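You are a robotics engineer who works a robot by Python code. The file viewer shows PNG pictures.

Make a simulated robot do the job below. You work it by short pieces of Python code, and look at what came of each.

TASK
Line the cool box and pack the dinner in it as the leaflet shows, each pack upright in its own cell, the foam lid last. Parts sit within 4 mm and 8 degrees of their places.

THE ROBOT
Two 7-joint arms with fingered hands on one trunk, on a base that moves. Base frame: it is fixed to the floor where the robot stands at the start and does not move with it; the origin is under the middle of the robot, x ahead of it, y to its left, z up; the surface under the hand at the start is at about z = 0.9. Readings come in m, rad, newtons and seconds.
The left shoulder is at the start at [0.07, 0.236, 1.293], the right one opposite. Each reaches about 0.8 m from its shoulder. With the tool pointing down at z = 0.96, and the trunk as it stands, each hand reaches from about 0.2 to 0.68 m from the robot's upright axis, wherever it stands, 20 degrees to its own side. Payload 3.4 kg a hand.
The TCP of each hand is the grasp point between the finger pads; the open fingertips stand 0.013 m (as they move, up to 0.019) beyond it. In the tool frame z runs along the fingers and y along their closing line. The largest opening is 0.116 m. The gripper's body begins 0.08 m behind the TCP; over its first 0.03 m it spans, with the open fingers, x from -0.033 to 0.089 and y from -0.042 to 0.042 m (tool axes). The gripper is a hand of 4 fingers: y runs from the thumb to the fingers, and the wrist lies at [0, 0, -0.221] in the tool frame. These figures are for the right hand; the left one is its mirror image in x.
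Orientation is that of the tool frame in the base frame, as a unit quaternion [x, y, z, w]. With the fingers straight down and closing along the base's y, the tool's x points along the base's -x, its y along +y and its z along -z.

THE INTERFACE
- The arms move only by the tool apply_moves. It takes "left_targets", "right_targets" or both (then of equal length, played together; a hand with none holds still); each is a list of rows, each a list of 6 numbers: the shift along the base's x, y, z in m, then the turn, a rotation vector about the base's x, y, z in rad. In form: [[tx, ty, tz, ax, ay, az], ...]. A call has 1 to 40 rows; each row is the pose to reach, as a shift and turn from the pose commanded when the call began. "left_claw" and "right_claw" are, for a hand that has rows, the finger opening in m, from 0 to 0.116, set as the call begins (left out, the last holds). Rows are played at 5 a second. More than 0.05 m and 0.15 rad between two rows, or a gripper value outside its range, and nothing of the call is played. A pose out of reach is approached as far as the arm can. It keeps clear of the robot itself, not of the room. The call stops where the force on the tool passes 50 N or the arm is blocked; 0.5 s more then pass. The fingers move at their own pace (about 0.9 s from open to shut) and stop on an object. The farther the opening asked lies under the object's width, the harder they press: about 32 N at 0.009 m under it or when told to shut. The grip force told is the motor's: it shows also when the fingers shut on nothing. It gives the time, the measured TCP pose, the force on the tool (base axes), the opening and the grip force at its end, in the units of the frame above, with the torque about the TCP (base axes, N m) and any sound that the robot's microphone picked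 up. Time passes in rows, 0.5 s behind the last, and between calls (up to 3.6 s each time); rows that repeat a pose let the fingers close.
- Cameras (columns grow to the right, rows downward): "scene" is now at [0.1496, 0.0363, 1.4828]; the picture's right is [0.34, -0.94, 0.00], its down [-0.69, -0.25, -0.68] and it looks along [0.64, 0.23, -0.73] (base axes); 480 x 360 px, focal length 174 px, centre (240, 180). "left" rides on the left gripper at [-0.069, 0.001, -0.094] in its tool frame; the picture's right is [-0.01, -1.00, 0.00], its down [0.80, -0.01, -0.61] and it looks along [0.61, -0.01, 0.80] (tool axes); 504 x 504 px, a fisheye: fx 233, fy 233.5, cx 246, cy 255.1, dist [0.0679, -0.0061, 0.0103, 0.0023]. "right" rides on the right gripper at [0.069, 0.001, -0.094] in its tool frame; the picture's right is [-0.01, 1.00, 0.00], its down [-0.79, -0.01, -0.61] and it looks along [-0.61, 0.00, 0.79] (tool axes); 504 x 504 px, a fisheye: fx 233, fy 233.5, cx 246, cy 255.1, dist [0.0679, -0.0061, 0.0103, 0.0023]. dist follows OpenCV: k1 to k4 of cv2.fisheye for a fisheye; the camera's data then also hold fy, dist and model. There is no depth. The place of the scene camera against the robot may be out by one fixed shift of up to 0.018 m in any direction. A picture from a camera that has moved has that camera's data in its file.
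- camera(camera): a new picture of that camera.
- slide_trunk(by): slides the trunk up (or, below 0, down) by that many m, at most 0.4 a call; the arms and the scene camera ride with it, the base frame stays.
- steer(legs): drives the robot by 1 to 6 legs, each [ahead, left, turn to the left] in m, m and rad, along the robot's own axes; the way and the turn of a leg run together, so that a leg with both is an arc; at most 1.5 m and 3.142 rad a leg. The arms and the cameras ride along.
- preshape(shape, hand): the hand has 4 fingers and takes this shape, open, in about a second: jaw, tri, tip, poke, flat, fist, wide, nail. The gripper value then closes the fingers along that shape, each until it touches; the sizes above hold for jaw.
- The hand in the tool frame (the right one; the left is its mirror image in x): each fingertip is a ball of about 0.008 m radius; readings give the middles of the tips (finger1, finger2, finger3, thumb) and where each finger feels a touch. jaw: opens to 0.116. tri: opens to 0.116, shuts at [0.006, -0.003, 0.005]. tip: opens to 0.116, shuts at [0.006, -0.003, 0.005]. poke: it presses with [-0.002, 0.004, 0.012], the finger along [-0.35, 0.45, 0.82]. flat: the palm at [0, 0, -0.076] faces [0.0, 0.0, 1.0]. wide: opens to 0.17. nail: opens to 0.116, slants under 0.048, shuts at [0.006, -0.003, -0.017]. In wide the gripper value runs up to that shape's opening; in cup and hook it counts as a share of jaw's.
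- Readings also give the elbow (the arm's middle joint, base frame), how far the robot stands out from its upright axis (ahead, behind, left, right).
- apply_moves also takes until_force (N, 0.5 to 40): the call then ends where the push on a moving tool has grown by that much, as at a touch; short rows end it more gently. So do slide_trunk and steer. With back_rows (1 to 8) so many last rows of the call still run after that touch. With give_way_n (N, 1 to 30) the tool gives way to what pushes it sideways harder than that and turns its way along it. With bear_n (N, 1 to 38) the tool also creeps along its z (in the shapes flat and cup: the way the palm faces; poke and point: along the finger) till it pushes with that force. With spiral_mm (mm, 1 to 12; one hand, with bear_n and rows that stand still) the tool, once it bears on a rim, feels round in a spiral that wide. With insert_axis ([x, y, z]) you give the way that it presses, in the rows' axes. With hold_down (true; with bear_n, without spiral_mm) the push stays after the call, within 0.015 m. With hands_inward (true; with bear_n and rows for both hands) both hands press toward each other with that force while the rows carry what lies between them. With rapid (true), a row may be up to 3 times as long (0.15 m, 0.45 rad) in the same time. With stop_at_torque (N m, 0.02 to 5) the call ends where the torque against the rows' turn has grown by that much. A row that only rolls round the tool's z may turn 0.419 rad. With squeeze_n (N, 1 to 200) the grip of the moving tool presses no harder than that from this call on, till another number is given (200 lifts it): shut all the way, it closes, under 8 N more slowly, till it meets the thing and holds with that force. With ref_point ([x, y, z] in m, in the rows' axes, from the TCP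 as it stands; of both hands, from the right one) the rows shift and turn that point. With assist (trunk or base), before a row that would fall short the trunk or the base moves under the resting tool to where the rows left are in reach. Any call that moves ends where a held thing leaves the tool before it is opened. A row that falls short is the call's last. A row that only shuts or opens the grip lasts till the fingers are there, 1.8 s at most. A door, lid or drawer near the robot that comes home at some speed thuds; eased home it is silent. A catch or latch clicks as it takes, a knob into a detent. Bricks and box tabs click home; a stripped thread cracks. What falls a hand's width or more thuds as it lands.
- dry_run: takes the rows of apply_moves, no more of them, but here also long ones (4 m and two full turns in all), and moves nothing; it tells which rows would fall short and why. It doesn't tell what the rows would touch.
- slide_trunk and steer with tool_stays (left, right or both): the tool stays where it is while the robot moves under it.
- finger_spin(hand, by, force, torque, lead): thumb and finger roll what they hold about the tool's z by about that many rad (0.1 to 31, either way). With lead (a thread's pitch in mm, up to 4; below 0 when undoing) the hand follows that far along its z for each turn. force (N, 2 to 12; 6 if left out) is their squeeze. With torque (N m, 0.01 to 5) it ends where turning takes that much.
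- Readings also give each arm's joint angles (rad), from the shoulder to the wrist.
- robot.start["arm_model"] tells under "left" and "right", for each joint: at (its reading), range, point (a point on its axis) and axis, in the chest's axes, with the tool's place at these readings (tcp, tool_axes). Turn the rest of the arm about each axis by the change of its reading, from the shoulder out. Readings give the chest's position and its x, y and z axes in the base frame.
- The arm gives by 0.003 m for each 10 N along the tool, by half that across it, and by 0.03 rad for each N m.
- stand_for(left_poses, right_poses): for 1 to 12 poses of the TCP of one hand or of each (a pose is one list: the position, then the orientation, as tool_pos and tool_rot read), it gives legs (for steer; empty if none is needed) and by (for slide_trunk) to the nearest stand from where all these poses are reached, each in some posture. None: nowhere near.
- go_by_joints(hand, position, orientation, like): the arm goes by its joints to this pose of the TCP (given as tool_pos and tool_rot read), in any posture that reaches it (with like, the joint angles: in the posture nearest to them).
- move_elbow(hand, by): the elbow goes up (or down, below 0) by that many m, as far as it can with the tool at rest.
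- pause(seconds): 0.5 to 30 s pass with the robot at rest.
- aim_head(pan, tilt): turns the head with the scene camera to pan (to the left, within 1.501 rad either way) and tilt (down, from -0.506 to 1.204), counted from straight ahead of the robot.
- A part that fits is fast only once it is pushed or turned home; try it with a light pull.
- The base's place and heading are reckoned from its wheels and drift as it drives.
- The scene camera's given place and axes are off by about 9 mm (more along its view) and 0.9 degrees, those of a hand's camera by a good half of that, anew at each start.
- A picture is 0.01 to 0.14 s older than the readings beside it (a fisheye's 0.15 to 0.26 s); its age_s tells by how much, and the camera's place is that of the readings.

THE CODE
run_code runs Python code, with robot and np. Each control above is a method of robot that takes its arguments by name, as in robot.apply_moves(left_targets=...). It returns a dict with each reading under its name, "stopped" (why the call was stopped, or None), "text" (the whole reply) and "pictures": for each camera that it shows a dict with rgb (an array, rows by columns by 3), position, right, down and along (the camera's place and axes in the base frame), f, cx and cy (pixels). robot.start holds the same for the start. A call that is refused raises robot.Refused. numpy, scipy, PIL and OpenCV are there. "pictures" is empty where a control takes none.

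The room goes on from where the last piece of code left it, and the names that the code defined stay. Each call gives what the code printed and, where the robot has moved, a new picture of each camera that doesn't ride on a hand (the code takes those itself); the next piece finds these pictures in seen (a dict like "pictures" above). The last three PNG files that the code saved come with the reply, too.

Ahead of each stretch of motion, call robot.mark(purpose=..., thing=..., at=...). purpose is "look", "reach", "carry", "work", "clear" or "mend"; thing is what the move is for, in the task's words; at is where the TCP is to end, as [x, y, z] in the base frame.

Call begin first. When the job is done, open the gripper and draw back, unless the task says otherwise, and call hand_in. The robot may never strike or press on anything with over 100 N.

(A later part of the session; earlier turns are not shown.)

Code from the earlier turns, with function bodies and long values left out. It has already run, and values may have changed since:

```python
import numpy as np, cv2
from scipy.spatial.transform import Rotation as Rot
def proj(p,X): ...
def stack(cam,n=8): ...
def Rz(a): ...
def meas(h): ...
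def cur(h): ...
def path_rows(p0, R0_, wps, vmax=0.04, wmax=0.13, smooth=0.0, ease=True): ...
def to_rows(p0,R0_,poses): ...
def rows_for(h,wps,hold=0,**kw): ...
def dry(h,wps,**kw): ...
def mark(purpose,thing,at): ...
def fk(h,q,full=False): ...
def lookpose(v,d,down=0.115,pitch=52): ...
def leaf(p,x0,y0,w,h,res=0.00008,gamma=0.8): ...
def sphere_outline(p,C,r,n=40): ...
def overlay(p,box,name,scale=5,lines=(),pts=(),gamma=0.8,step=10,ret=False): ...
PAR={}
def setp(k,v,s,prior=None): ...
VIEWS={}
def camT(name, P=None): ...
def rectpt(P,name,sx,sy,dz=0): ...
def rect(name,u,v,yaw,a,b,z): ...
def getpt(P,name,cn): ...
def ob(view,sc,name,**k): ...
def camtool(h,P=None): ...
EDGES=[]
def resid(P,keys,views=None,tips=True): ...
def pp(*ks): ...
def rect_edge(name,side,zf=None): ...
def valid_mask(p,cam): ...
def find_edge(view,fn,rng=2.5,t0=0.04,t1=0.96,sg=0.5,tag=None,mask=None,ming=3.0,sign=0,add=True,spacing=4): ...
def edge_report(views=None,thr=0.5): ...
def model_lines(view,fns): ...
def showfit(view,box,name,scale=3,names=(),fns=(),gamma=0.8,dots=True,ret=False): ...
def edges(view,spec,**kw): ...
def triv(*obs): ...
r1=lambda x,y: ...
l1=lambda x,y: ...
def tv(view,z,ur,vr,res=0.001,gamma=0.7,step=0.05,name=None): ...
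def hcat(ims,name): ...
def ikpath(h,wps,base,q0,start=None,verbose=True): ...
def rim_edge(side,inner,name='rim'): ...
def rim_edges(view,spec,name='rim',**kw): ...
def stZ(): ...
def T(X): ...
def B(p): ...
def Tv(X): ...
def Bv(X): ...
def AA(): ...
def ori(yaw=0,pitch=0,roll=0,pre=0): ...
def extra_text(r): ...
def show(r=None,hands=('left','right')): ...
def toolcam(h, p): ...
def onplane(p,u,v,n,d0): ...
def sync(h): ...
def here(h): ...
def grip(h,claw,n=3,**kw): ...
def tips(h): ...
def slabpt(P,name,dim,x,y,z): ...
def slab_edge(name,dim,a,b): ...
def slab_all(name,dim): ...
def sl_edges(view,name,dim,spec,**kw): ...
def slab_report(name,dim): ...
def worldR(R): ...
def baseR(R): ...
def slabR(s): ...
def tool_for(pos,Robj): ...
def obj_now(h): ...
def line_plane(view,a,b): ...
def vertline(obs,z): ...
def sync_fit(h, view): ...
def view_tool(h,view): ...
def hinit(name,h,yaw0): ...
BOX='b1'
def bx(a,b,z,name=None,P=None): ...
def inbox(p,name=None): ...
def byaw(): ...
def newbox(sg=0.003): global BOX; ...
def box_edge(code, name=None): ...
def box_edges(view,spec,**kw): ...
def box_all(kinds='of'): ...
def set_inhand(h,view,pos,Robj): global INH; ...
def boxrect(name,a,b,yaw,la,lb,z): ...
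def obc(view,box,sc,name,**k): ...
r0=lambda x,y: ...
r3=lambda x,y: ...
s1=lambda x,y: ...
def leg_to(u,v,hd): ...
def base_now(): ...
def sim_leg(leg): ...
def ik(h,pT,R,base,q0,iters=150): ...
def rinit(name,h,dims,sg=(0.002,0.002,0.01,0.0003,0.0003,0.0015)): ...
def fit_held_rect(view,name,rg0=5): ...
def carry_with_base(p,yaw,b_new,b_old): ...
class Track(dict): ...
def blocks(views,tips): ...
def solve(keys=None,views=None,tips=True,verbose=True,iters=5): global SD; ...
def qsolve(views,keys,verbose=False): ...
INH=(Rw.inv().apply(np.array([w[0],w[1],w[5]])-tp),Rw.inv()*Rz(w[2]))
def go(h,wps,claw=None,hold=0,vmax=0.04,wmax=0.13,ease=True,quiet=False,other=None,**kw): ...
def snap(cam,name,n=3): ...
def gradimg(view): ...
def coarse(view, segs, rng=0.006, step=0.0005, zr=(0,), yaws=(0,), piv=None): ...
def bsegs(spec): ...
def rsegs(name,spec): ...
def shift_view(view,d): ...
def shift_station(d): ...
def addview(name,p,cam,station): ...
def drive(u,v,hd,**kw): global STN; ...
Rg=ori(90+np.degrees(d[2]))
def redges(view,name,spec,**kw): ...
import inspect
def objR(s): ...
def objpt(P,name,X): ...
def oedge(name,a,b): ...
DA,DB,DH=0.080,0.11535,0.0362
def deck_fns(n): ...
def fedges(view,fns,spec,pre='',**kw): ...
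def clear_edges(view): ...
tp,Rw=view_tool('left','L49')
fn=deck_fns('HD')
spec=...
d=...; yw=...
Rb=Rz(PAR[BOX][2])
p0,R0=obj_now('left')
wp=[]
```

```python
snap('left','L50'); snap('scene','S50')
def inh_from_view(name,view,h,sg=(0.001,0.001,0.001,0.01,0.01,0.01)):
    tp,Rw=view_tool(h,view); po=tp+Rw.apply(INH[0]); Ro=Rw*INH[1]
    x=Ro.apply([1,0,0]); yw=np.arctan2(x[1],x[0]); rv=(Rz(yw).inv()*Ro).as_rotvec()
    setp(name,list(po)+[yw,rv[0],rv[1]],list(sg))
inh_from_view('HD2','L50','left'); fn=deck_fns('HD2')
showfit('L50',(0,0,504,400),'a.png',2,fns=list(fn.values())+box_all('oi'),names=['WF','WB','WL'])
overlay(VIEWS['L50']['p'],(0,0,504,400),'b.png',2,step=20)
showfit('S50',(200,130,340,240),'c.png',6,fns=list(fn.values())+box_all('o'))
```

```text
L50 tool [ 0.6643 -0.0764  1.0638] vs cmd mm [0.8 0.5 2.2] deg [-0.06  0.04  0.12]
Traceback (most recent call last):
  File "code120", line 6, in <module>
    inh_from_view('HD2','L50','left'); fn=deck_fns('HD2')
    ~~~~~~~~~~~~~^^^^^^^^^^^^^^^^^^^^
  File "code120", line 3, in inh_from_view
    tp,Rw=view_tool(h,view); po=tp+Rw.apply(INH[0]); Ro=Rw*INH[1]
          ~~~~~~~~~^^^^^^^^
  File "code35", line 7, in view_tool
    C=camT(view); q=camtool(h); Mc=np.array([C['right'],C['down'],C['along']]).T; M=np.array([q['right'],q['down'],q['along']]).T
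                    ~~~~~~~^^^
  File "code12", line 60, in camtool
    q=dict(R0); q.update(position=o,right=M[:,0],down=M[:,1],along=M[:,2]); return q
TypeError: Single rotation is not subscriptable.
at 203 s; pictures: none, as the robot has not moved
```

```python
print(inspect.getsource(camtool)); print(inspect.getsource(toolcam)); print(list(VIEWS)[:8])
import dis
used=set()
for k,f in list(globals().items()):
    if inspect.isfunction(f):
        def names(c):
            s=set(i.argval for i in dis.get_instructions(c) if i.opname=='LOAD_GLOBAL')
            for x in c.co_consts:
                if hasattr(x,'co_code'): s|=names(x)
            return s
        used|=names(f.__code__)
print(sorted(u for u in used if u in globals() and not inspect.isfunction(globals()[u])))
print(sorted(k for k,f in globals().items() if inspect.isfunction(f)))
```

```text
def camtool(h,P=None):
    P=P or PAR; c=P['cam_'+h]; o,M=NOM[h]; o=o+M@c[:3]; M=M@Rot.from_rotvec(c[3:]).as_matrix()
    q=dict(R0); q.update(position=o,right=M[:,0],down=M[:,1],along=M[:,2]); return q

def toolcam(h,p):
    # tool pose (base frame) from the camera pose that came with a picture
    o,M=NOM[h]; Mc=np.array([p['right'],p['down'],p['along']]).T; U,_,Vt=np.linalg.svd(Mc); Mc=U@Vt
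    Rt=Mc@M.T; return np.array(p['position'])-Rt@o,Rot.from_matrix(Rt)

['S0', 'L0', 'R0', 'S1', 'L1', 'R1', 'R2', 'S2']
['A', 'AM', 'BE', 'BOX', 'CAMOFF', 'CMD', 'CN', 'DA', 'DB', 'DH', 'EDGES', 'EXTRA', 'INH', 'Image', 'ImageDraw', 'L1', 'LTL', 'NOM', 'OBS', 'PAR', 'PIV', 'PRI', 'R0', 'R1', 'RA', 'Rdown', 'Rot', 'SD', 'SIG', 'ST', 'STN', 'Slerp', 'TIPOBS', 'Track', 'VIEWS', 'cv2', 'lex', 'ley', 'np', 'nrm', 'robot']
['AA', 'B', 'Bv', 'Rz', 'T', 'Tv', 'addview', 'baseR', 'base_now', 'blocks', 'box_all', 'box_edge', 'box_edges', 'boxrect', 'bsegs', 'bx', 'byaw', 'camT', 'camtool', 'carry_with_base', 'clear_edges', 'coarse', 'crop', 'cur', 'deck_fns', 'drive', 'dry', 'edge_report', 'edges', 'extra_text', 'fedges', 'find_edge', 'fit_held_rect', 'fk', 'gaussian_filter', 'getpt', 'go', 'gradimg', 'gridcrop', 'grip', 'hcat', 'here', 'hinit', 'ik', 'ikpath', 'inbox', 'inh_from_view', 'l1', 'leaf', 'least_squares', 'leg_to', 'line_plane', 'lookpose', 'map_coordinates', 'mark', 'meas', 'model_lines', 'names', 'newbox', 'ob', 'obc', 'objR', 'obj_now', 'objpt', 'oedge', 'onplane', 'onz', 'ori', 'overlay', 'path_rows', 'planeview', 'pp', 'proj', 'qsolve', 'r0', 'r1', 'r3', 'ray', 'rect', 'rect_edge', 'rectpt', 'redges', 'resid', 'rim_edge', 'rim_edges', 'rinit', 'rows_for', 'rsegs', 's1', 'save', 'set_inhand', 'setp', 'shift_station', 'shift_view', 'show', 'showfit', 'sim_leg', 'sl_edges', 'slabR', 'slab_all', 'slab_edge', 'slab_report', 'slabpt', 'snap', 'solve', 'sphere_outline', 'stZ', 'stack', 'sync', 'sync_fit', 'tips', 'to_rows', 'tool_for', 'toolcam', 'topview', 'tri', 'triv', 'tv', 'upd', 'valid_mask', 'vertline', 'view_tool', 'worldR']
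at 203 s; pictures: none, as the robot has not moved
```

```python
R0=VIEWS['R0']['p']
inh_from_view('HD2','L50','left'); fn=deck_fns('HD2')
showfit('L50',(0,0,504,400),'a.png',2,fns=list(fn.values())+box_all('oi'),names=['WF','WB','WL'])
overlay(VIEWS['L50']['p'],(0,0,504,400),'b.png',2,step=20)
showfit('S50',(200,130,340,240),'c.png',6,fns=list(fn.values())+box_all('o'))
```

```text
at 203 s; pictures: a.png, b.png, c.png
```

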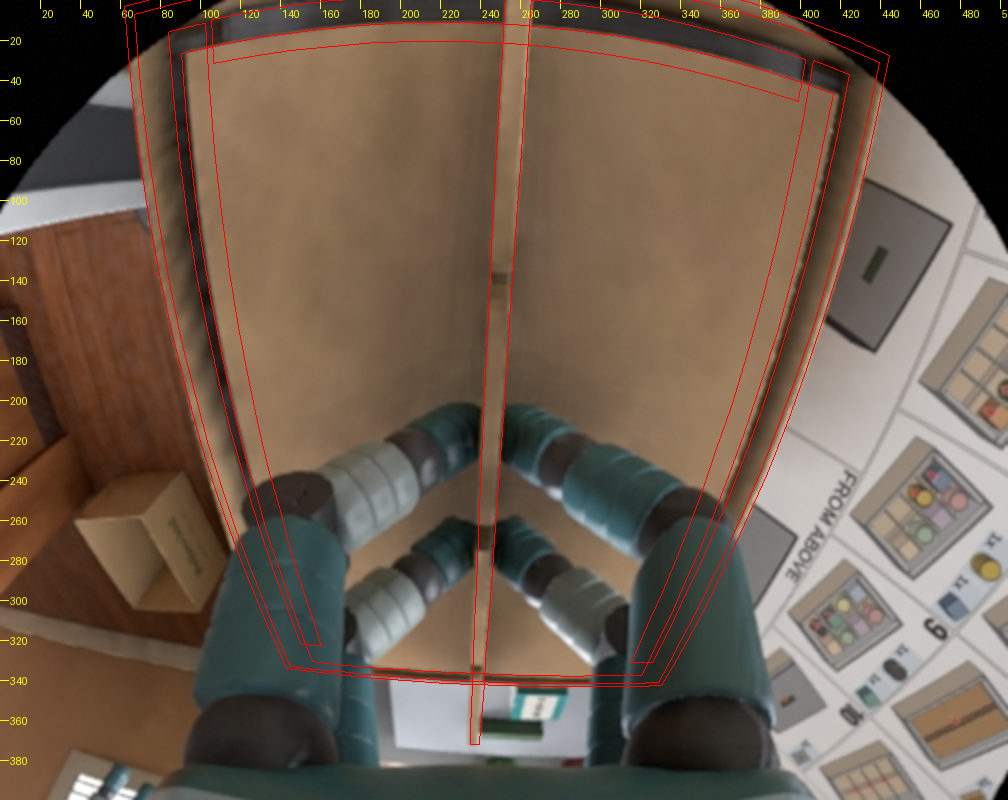

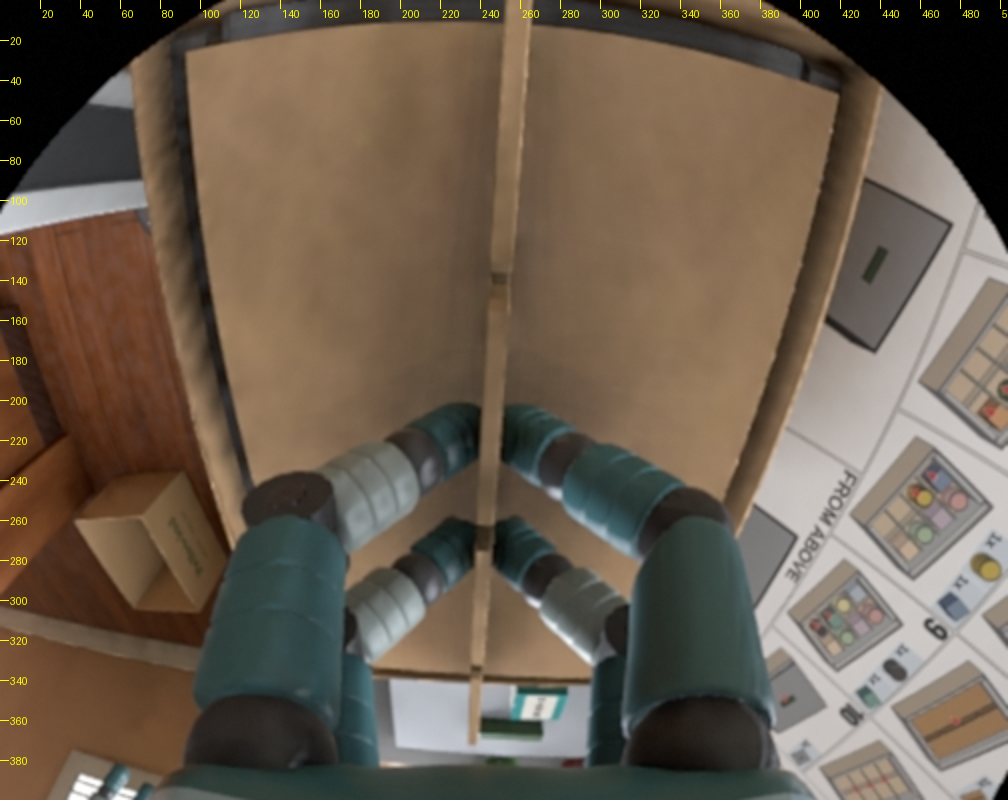

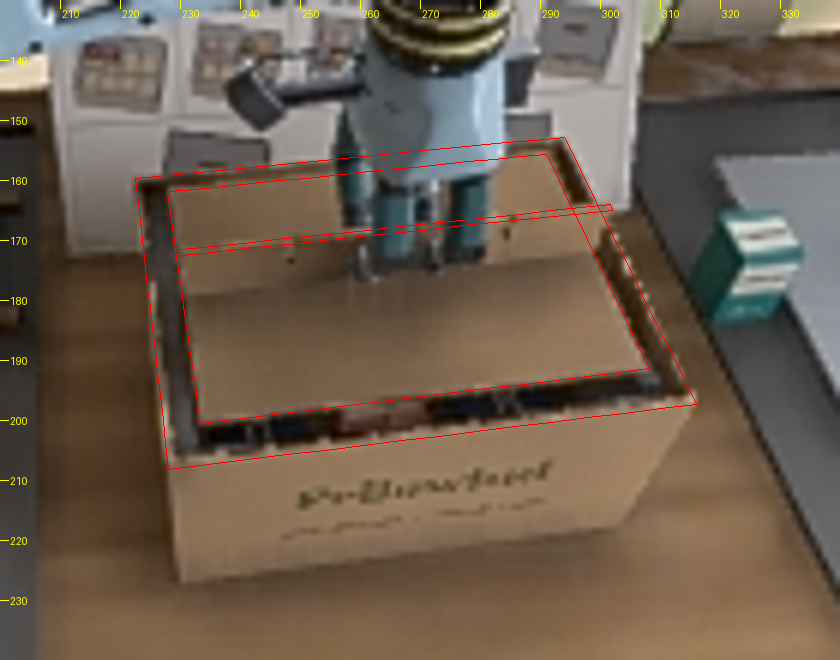

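```python
spec=[('No',0.52,0.92),('Fo',0.52,0.90),('Ro',0.3,0.44),('Ro',0.55,0.68)]
d=coarse('L50',bsegs(spec),rng=0.004); print(d); shift_view('L50',d)
inh_from_view('HD2','L50','left'); fn=deck_fns('HD2')
dspec=[('N',0.55,0.98),('F',0.55,0.98),('L',0.03,0.45),('L',0.55,0.97),('sN',0.79,0.96),('sF',0.79,0.96),('sN',0.02,0.22),('sF',0.02,0.22),('R',0.2,0.47),('R',0.53,0.75)]
for it in range(2):
    box_edges('L50',spec,rng=2); fedges('L50',fn,dspec,rng=1.5)
    redges('L50','WL',[('L',0.1,0.3),('L',0.62,0.95),('F',0.55,0.95),('N',0.55,0.95)],rng=2)
    setp('HD2',PAR['HD2'],[0.003]*3+[0.02]*3)
    qsolve(['L50'],['HD2'],True)
edge_report(['L50']); pp('HD2','v_L50')
print(inbox(PAR['HD2'][:3])*1000, np.degrees(PAR['HD2'][3:]), byaw())
showfit('L50',(0,0,504,400),'a.png',2,fns=list(fn.values())+box_all('oi'),names=['WF','WB','WL'])
showfit('L50',(320,0,450,110),'b.png',7,fns=list(fn.values())+box_all('oi'),names=['WF','WB','WL'],gamma=0.55)
showfit('L50',(50,0,180,110),'c.png',7,fns=list(fn.values())+box_all('oi'),names=['WF','WB','WL'],gamma=0.55)
```

```text
[-0.0015  0.002   0.    ]
n 281 median|r| 0.23 rms 0.55
n 291 median|r| 0.15 rms 0.47
L50 boxRo2 6 -0.67 0.18
L50 WLL1 3 0.73 0.31
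L50 WLF2 4 -0.5 0.93
HD2 [ 665.6  -79.8 1039.4   39.6    1.8  -13.2] +- [0.2 0.3 0.2 1.5 2.  1.9]
v_L50 [0.6 2.5 1.  1.4 0.1 0.7] +- [0.3 0.3 0.2 1.1 1.3 1.3]
[   1.79383237   -1.95614008 1039.41887786] [ 2.27067503  0.1043632  -0.75642384] 2.4404308550223774
at 203 s; pictures: a.png, b.png, c.png
```

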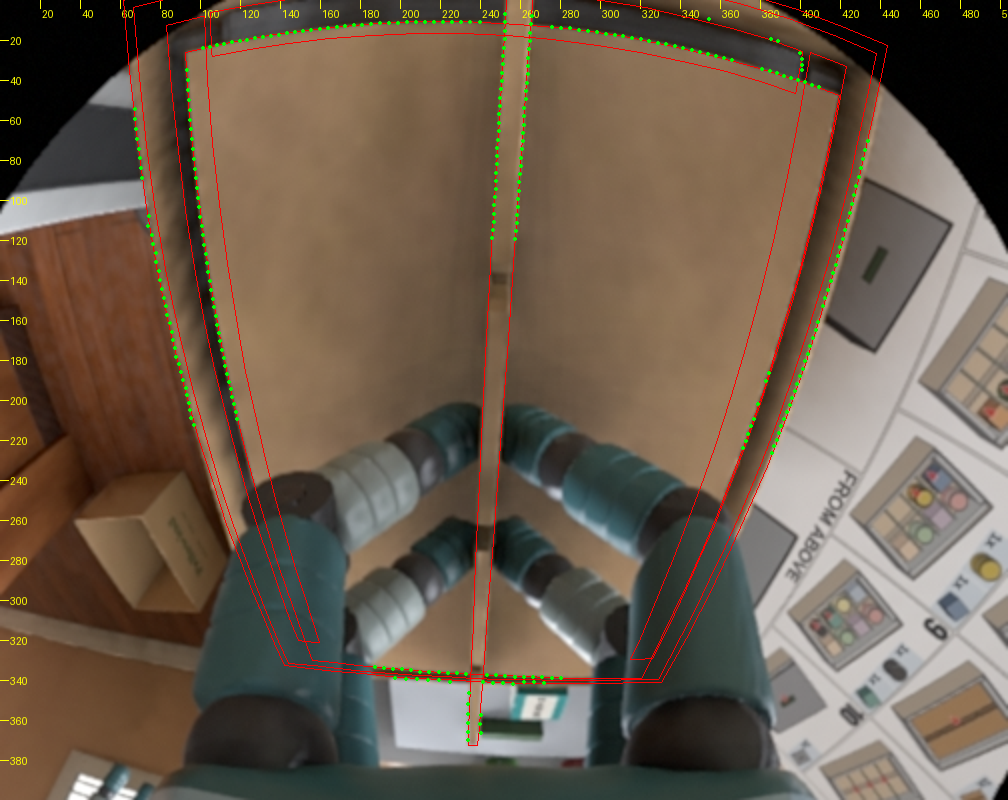

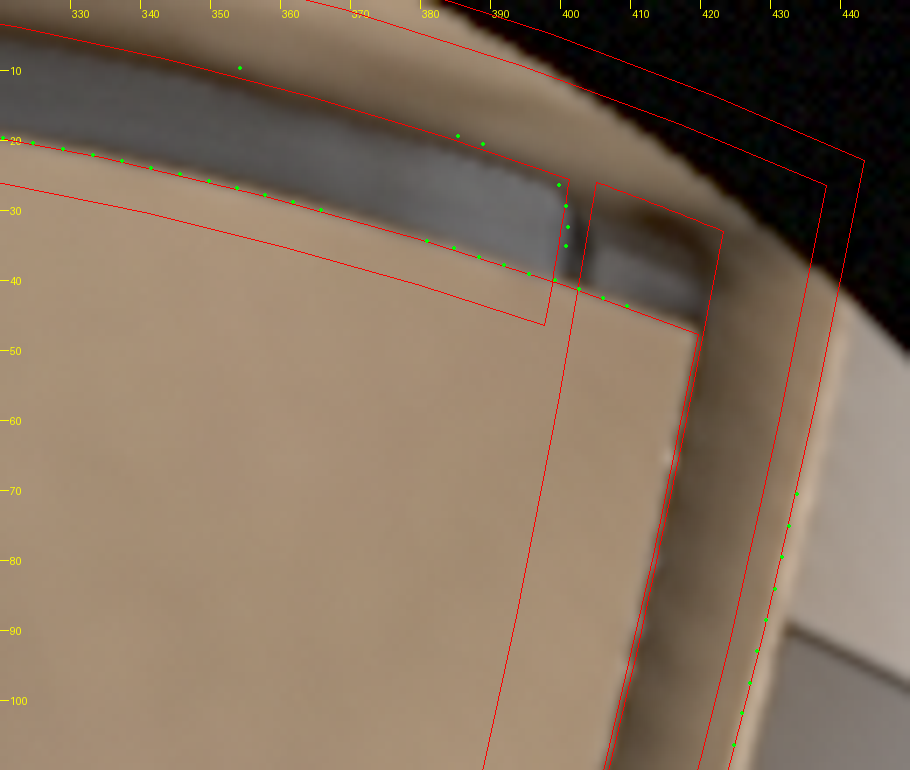

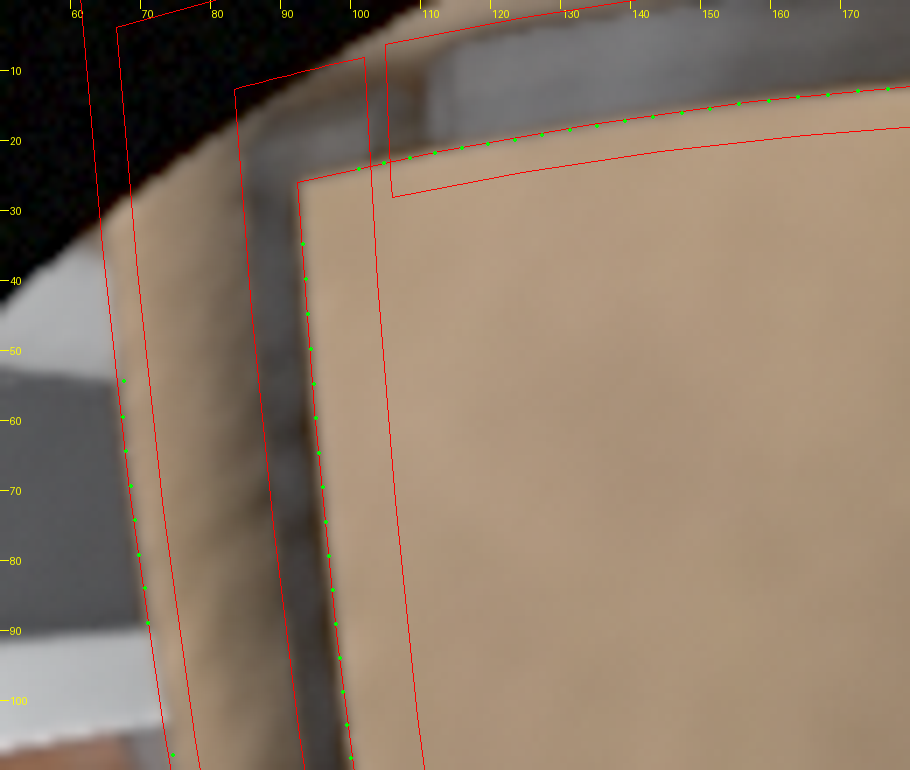

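```python
overlay(VIEWS['L50']['p'],(170,310,310,370),'a.png',7,gamma=0.7)
overlay(VIEWS['L50']['p'],(120,0,400,40),'b.png',3.6,gamma=0.55)
overlay(VIEWS['S50']['p'],(215,145,325,215),'c.png',9,gamma=0.7)
```

```text
at 203 s; pictures: a.png, b.png, c.png
```

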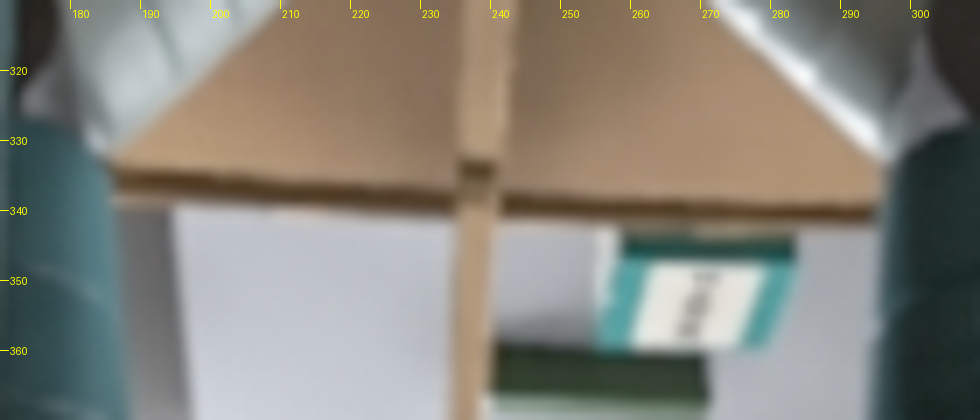

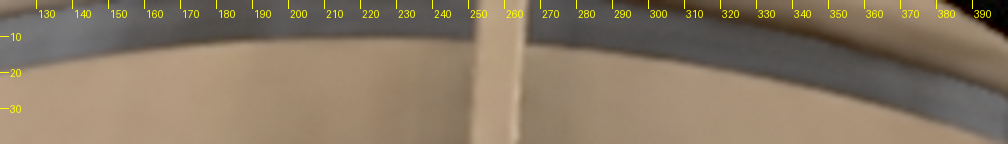

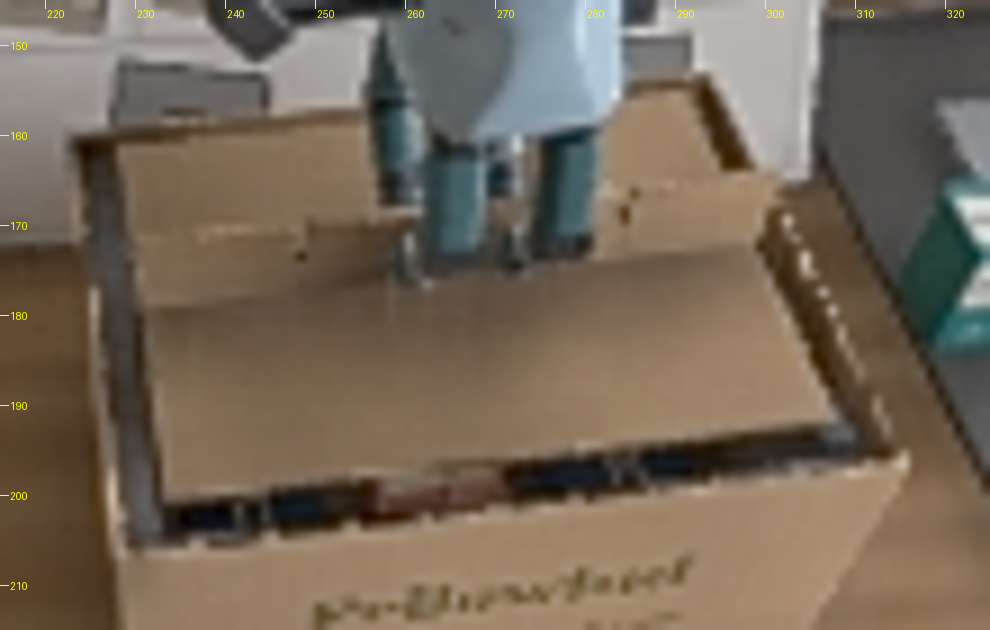

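```python
def man_edge(view,fn,pts,tag,sg=0.5):
    C=camT(view); tt=np.linspace(0,1,800); px=proj(C,fn(PAR,tt)); pts=np.array(pts,float)
    t=np.array([tt[np.argmin(np.linalg.norm(px-p,axis=1))] for p in pts])
    d=proj(C,fn(PAR,t+1e-3))-proj(C,fn(PAR,t)); d/=np.linalg.norm(d,axis=1)[:,None]
    EDGES[:]=[x for x in EDGES if not(x['view']==view and x['tag']==tag)]
    EDGES.append(dict(view=view,fn=fn,t=t,px=pts,n=np.stack([-d[:,1],d[:,0]],1),sg=sg,tag=tag))
img=VIEWS['L50']['p']['rgb']
np.set_printoptions(linewidth=200,suppress=True)
for y in (60,100,150,200):
    C=camT('L50'); px=proj(C,box_edge('Fo')(PAR,np.linspace(0,1,400))); x=int(px[np.argmin(abs(px[:,1]-y)),0]); print('F',y,x-10,img[y,x-10:x+8,0].round().astype(int),img[y,x-10:x+8,2].round().astype(int))
    px=proj(C,box_edge('No')(PAR,np.linspace(0,1,400))); x=int(px[np.argmin(abs(px[:,1]-y)),0]); print('N',y,x-6,img[y,x-6:x+12,0].round().astype(int),img[y,x-6:x+12,2].round().astype(int))
for x in (200,215,228,248,290):
    print('R',x,331,img[331:347,x,0].round().astype(int),img[331:347,x,2].round().astype(int))
for x in (130,145,310,330,350,370,385):
    print('L',x,0,img[0:30,x,0].round().astype(int))
```

```text
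F 60 425 [ 50  52  54  59  63  70  78  86  91  92 102 124 139 129 115 112 114 115] [25 26 27 29 31 35 39 43 45 44 51 71 89 87 82 84 88 90]
N 60 61 [ 35  34  34  35  36  45  71 100 115 118 115 109 105 101  98  94  91  85] [36 35 36 35 33 34 46 60 65 65 63 58 56 54 53 51 51 47]
F 100 416 [ 57  61  65  70  74  78  83  88  91  98 123 143 132  91  67  66  66  67] [29 31 33 36 38 41 44 46 46 48 69 88 83 56 43 47 49 51]
N 100 66 [136 135 133 132 133 136 137 120 114 117 116 113 111 106 100  93  81  74] [141 140 138 137 137 136 128  94  72  66  63  61  59  57  53  49  43  39]
F 150 402 [ 61  66  73  80  87  92  95  98  99 107 139 164 138  91  71  71  70  71] [ 32  35  40  44  47  51  53  54  52  55  82 107  90  59  51  56  57  57]
N 150 75 [ 88  84  80  78  83  84  87  99 113 117 112 105  99  91  84  77  70  66] [34 32 30 28 31 31 34 46 59 64 60 56 53 48 44 40 36 35]
F 200 386 [ 59  66  74  81  89  94  99 102 109 129 151 160 156 153 150 150 150 151] [ 30  34  38  43  48  51  55  56  58  77 102 121 128 131 131 131 131 131]
N 200 88 [ 78  68  65  66  67  82 113 136 145 144 136 129 124 117 108 100  90  80] [30 26 25 25 24 34 58 76 82 82 76 72 69 66 60 56 51 46]
R 200 331 [156 158 150 110  67  51  57  81 124 163 173 170 169 169 167 167] [ 86  90  89  60  28  18  27  56 110 163 183 184 183 182 181 181]
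R 215 331 [140 142 144 139 116  73  50  55  95 151 174 174 170 168 168 167] [ 79  80  84  82  67  34  17  23  64 127 164 177 180 181 181 181]
R 228 331 [116 118 122 122 115  87  58  51  59  88 133 167 173 169 168 167] [ 67  68  70  72  68  46  24  20  31  67 125 170 183 182 181 180]
R 248 331 [118 121 123 125 127 122  96  66  51  68 116 157 162 155 153 152] [ 69  72  72  73  77  75  54  30  18  35  86 138 158 162 164 164]
R 290 331 [147 150 151 151 150 151 150 129  86  54  66 101 130 137 135 135] [ 86  85  85  84  83  85  87  75  43  19  37  81 123 140 143 144]
L 130 0 [ 74  62  48  43  55  60  62  64  65  63  60  58  57  57  58  59  58  63  86 120 130 131 132 132 133 133 133 133 133 134]
L 145 0 [ 44  48  56  60  61  61  61  60  57  56  53  54  55  55  56  68  98 121 130 132 134 136 136 135 135 137 136 137 137 136]
L 310 0 [ 30  24  19  21  27  30  33  33  33  33  32  31  33  33  34  34  36  63 104 121 122 121 121 121 120 121 120 121 122 120]
L 330 0 [ 61  57  49  41  33  25  20  21  27  28  31  31  31  31  31  33  34  35  34  34  38  71 112 123 124 122 121 121 121 121]
L 350 0 [ 88  84  78  74  72  69  61  52  41  30  21  21  26  29  30  32  33  35  34  34  36  34  33  33  34  61 103 125 128 126]
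L 370 0 [117 114 107 102  96  90  81  76  71  69  65  61  56  49  41  33  26  24  28  34  38  41  42  42  41  41  40  39  38  39]
L 385 0 [  0   9  52  96 110 109 106 104 100  94  85  75  69  65  63  62  61  57  52  43  32  30  39  46  51  53  53  52  51  50]
at 203 s; pictures: none, as the robot has not moved
```

```python
EDGES[:]=[e for e in EDGES if not(e['view']=='L50' and (e['tag'].startswith('box') or e['tag'].startswith('WL')))]
man_edge('L50',box_edge('Fo'),[(438.3,60.5),(429.1,100.5),(415.1,150.5),(398.6,200.5)],'mF',0.4)
man_edge('L50',box_edge('No'),[(67.7,60.5),(73.3,100.5),(82.4,150.5),(94.1,200.5)],'mN',0.4)
man_edge('L50',box_edge('Ro'),[(200.5,339.7),(215.5,340.1),(228.5,341.2),(248.5,341.9),(290.5,343.1)],'mR',0.5)
man_edge('L50',rect_edge('WL','L'),[(130.5,4.0),(145.5,1.4),(310.5,3.9),(330.5,7.6),(350.5,11.7),(370.5,18.0),(385.5,22.2)],'mL',1.0)
for it in range(2):
    qsolve(['L50'],['HD2'],True)
edge_report(['L50'],0.2); pp('HD2','v_L50')
print(inbox(PAR['HD2'][:3])*1000, np.degrees(PAR['HD2'][3:]), byaw())
for w in ['WF','WB','WL','WR']: print(w,inbox(np.r_[PAR[w][:2],0])[:2]*1000,np.degrees(PAR[w][2])-byaw(),PAR[w][3:5]*1000)
print(view_tool('left','L50')[0], here('left')[0])
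```

```text
n 219 median|r| 0.12 rms 0.3
n 219 median|r| 0.12 rms 0.3
L50 sN6 6 0.4 0.22
L50 sF7 4 -0.43 0.3
L50 mR 5 0.22 0.26
L50 mL 7 -0.13 0.28
HD2 [ 664.6  -78.2 1038.7   40.    -0.4  -12.5] +- [0.2 0.2 0.2 1.5 2.  1.9]
v_L50 [-0.1  0.5  0.5 -0.8 -0.3 -0. ] +- [0.3 0.3 0.2 1.1 1.3 1.4]
[   0.91861543   -0.39360279 1038.71690533] [ 2.29039831 -0.02284388 -0.71858584] 2.4404308550223774
WF [-88.50464253   0.55522219] 0.2589005069289212 [ 12.21059912 256.50004214]
WB [89.1201479   0.40930935] -0.14493422777451492 [ 12.47898302 256.50014549]
WL [  0.29024945 122.71864597] -0.20153157098211505 [162.   12.3]
WR [  -0.42766789 -122.77795996] -0.15869238903677818 [162.   12.3]
[ 0.66421641 -0.07716856  1.06376341] [ 0.6634929  -0.07692125  1.06162089]
at 203 s; pictures: none, as the robot has not moved
```

```python
set_inhand('left','L50',PAR['HD2'][:3],objR(PAR['HD2']))
Rb=Rz(PAR[BOX][2]-np.radians(0.05))
wp=[tool_for(bx(0.0003,0,z),Rb)+(vm,) for z,vm in [(1.031,0.005),(1.018,0.004),(0.950,0.012),(0.937,0.003)]]
mark('carry','cardboard deck',tool_for(bx(0,0,0.9405),Rb)[0])
r=go('left',wp,until_force=2.5)
print(inbox(obj_now('left')[0]))
```

```text
tool [ 0.6642 -0.0772  1.0638] in hand [ 1.1 -0.4 25. ]
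left err mm [-1.1  0.1  5.9] deg [-0.   -0.27 -0.08]
t 208.1 stopped: stopped in row 16 (left hand): the force on the tool changed by as much as 
left T [ 0.6627 -0.0767  0.9679] F [ 0.1 -0.1 -0.8] M [0.03 0.02 0.01] open 0.0017 grip 12.0 q [ 1.21  0.43 -1.4   1.4  -1.88  1.53  1.49]
[0.0003     0.         0.94285055]
at 208 s; pictures: scene
```

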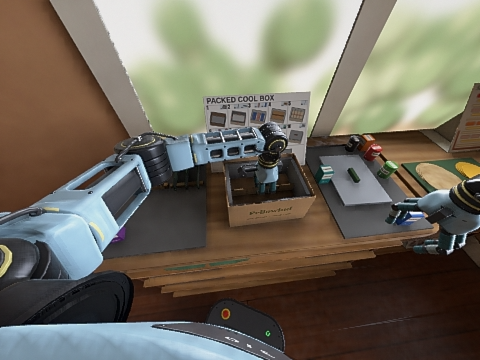

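```python
snap('left','L51')
inh_from_view('HD3','L51','left'); fn=deck_fns('HD3')
for it in range(2):
    fedges('L51',fn,dspec,rng=1.5); setp('HD3',PAR['HD3'],[0.003]*3+[0.02]*3); solve(keys=['HD3'],views=['L51'],tips=False)
print(inbox(PAR['HD3'][:3])*1000, np.degrees(PAR['HD3'][3:]), byaw())
showfit('L51',(0,0,504,504),'a.png',2,fns=list(fn.values())+box_all('o'),names=['WF','WB','WL','WR'],gamma=0.6)
overlay(VIEWS['L51']['p'],(0,0,504,504),'b.png',2,step=20,gamma=0.6)
```

```text
L51 tool [ 0.6622 -0.0757  0.9675] vs cmd mm [-1.7  1.1 -0.4] deg [ 0.02 -0.18 -0.08]
n 178 median|r| 0.13 rms 0.27
n 189 median|r| 0.17 rms 0.38
[ -1.59209987   0.96073691 941.98539456] [1.95436677 0.0950944  0.0360823 ] 2.4404308550223774
at 208 s; pictures: a.png, b.png
```

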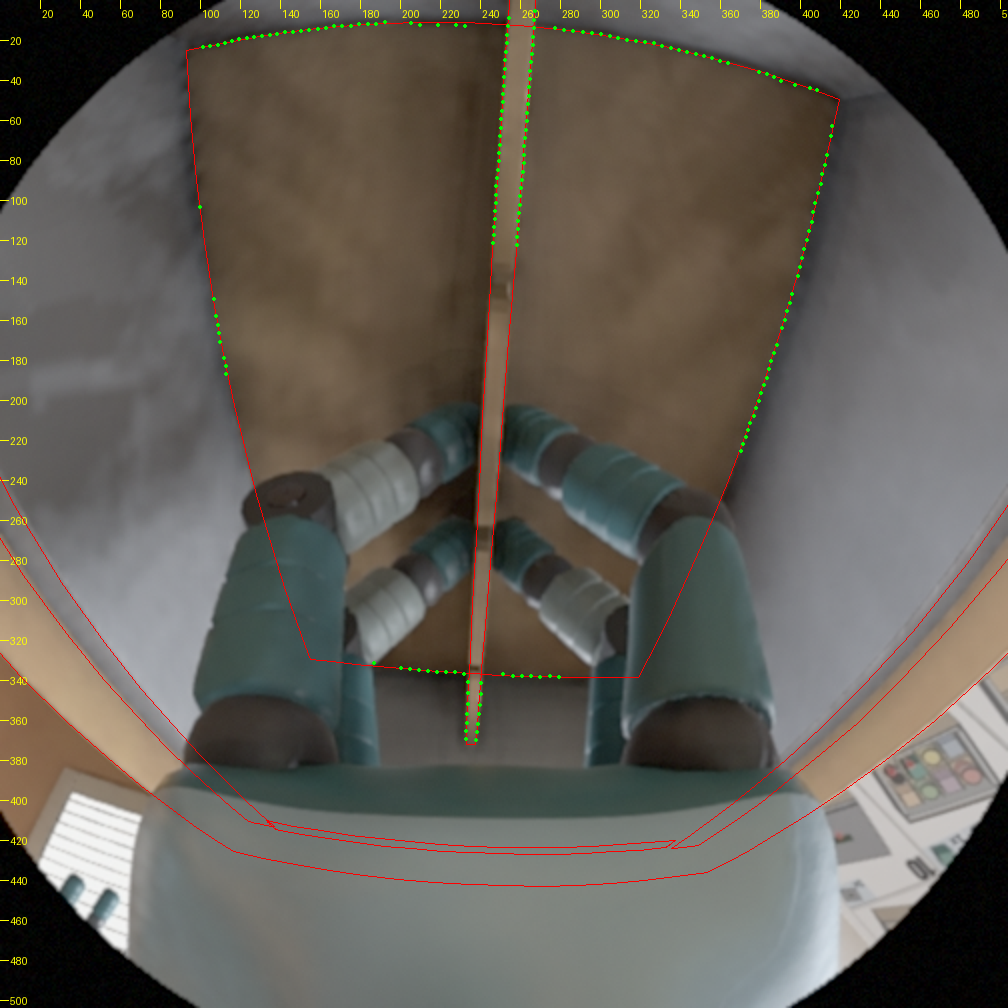

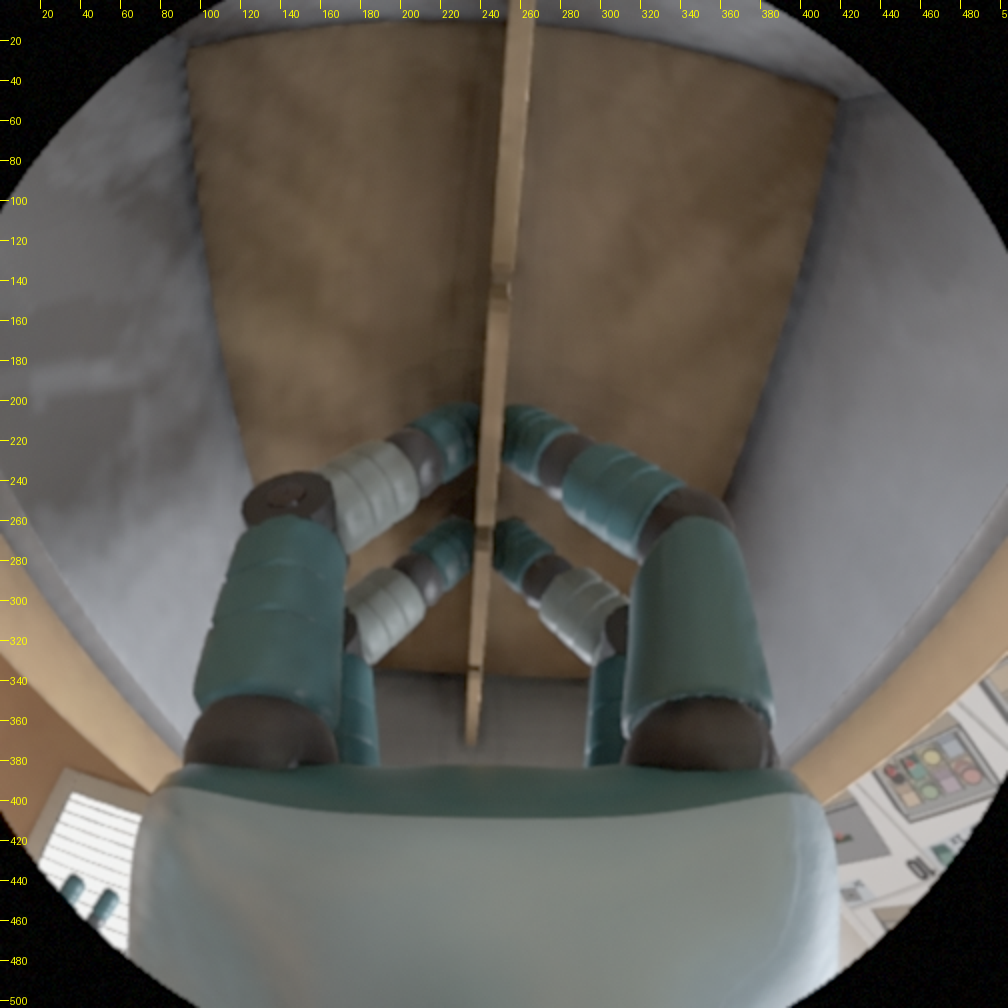

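```python
p,R=here('left')
hov=np.array([0.805,0.1695,0.985])
wp=[(p+[0,0,0.10],R,0.035),(np.array([0.73,0.08,1.08]),ori(45),0.04),(hov+[-0.005,0,0.06],ori(1.5),0.04),(hov+[0,0,0.015],ori(1.5),0.02),(hov,ori(1.5),0.008)]
d=dry('left',wp)
mark('clear','cardboard deck',p+[0,0,0.10])
r=grip('left',0.018,n=2,quiet=True)
r=go('left',wp[:1],quiet=True)
mark('reach','green divider',hov)
r=go('left',wp[1:],hold=1)
```

```text
21 rows: every row is in reach
left fingertips at the last pose, as now bent (base frame): [[0.696, 0.46, 0.979], [0.66, 0.448, 0.98], [0.666, 0.434, 0.98], [0.701, 0.447, 0.98]]
left err mm [ 1.1  1.5 -2.7] deg [-0.34  0.06  0.12]
t 215.4 stopped: no
left T [0.8061 0.171  0.9823] F [-0.5 -0.2 -0.7] M [ 0.01 -0.01  0.03] open 0.0168 grip 0.0 q [ 1.21  0.98 -1.32  1.32 -1.74  1.46 -0.77]
at 215 s; pictures: scene
```

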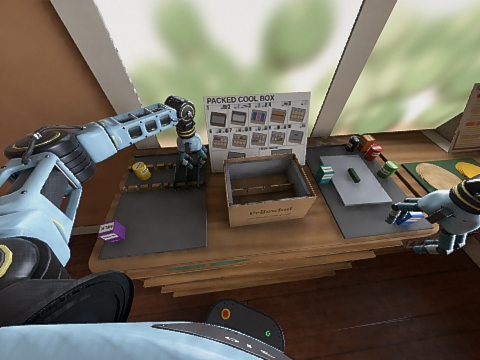

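```python
snap('left','L52')
showfit('L52',(0,0,504,504),'a.png',2,names=['D1','D2','D3'],gamma=0.6)
overlay(VIEWS['L52']['p'],(100,20,400,380),'b.png',3,gamma=0.55,step=20)
```

```text
L52 tool [0.8058 0.1707 0.9832] vs cmd mm [ 0.8  1.2 -1.8] deg [-0.28  0.1   0.09]
at 215 s; pictures: a.png, b.png
```

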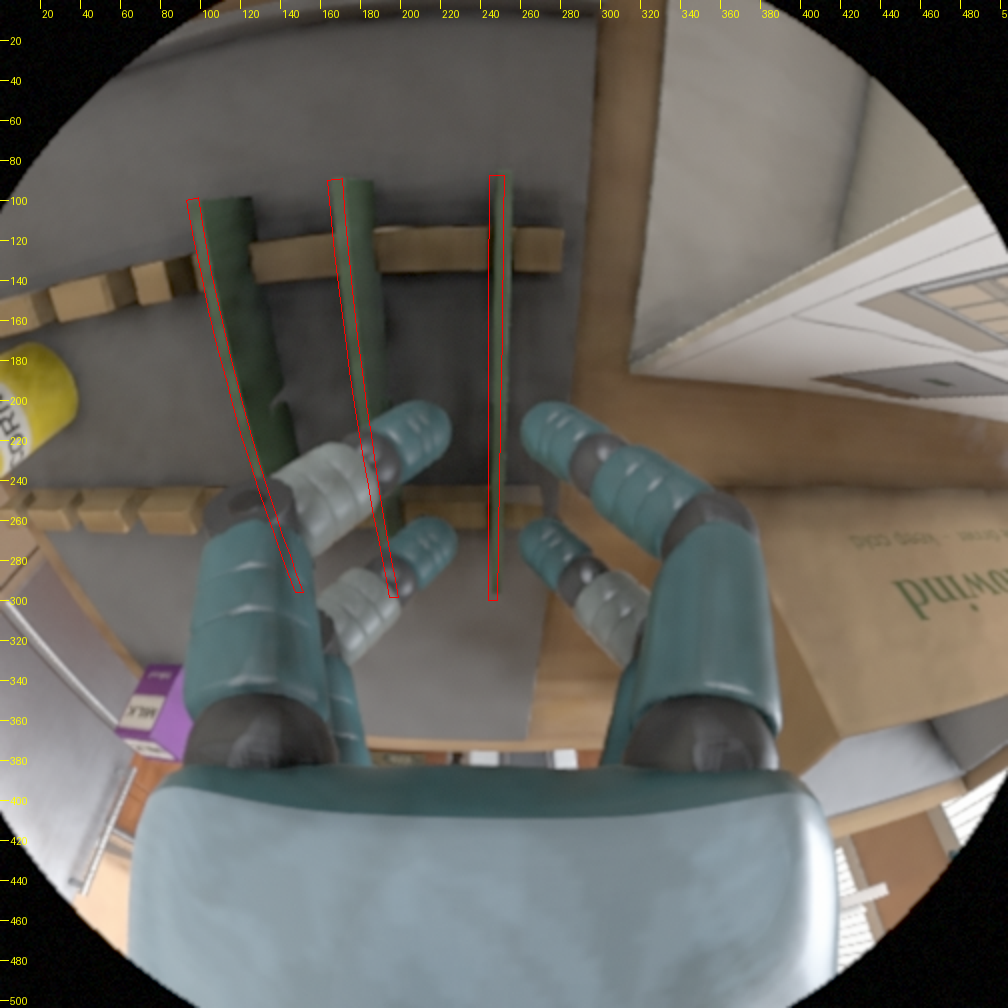

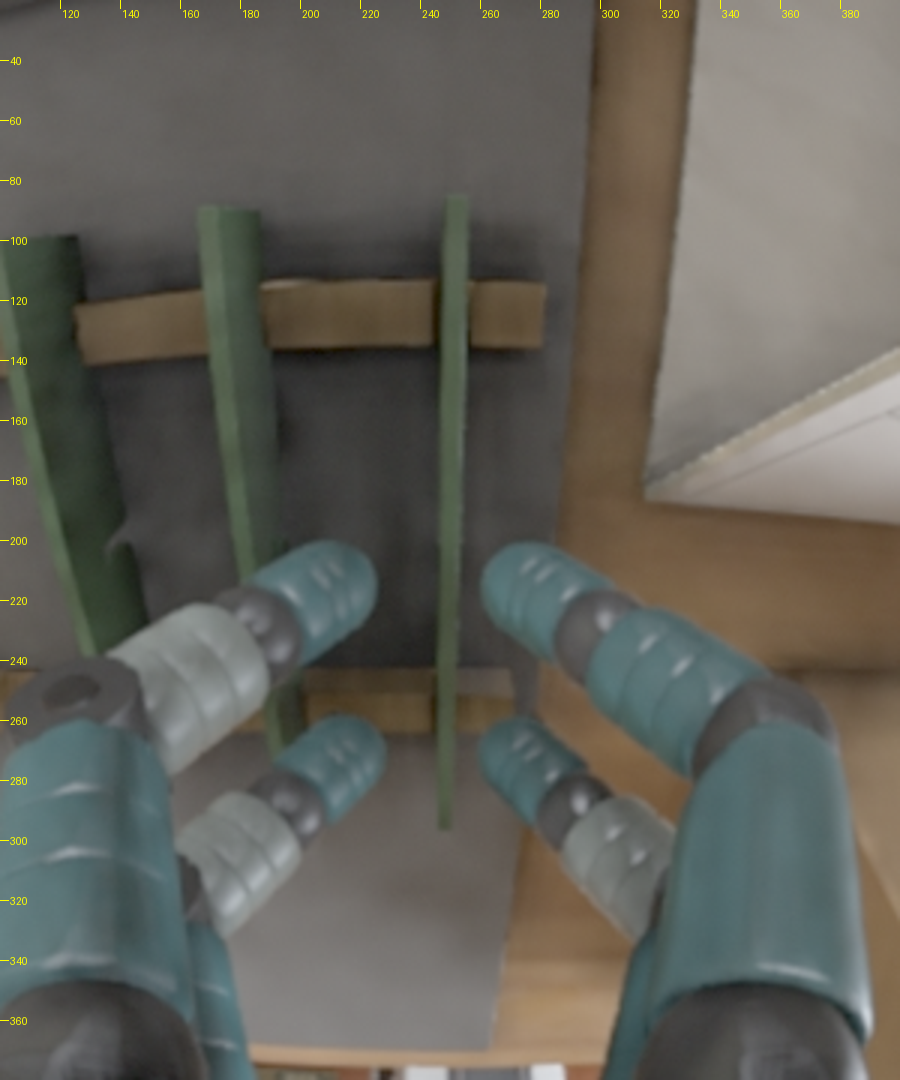

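```python
setp('dimD',[0.159,0.004,0.036],[0.002,0.0005,0.002])
def dedge(n,a,b,dim='dimD'):
    a=np.array(a,float);b=np.array(b,float)
    return lambda P,t: objpt(P,n,(a[None]+(b-a)[None]*np.asarray(t)[:,None])*P[dim]*[0.5,0.5,-1])
def div_fns(n,dim='dimD'):
    e=lambda a,b: dedge(n,a,b,dim)
    return dict(tL=e((-1,1,0),(1,1,0)),tR=e((-1,-1,0),(1,-1,0)),bL=e((-1,1,1),(1,1,1)),bR=e((-1,-1,1),(1,-1,1)),
      tF=e((1,-1,0),(1,1,0)),tN=e((-1,-1,0),(-1,1,0)),FR=e((1,-1,0),(1,-1,1)),FL=e((1,1,0),(1,1,1)),NR=e((-1,-1,0),(-1,-1,1)),NL=e((-1,1,0),(-1,1,1)))
for n,v in [('E1',0.1668),('E2',0.2105),('E3',0.2545)]: setp(n,[0.8062,v,0.9412,np.radians(1.0),0,0],[0.004,0.004,0.001,0.03,0.03,0.002])
F={n:div_fns(n) for n in ['E1','E2','E3']}
allf=[f for n in F for f in F[n].values()]
showfit('L52',(80,70,280,310),'a.png',4.4,fns=allf,gamma=0.55)
showfit('L48',(360,180,504,320),'b.png',6,fns=allf,gamma=0.5,dots=False)
overlay(VIEWS['L48']['p'],(360,180,504,320),'c.png',6,gamma=0.5)
```

```text
at 215 s; pictures: a.png, b.png, c.png
```

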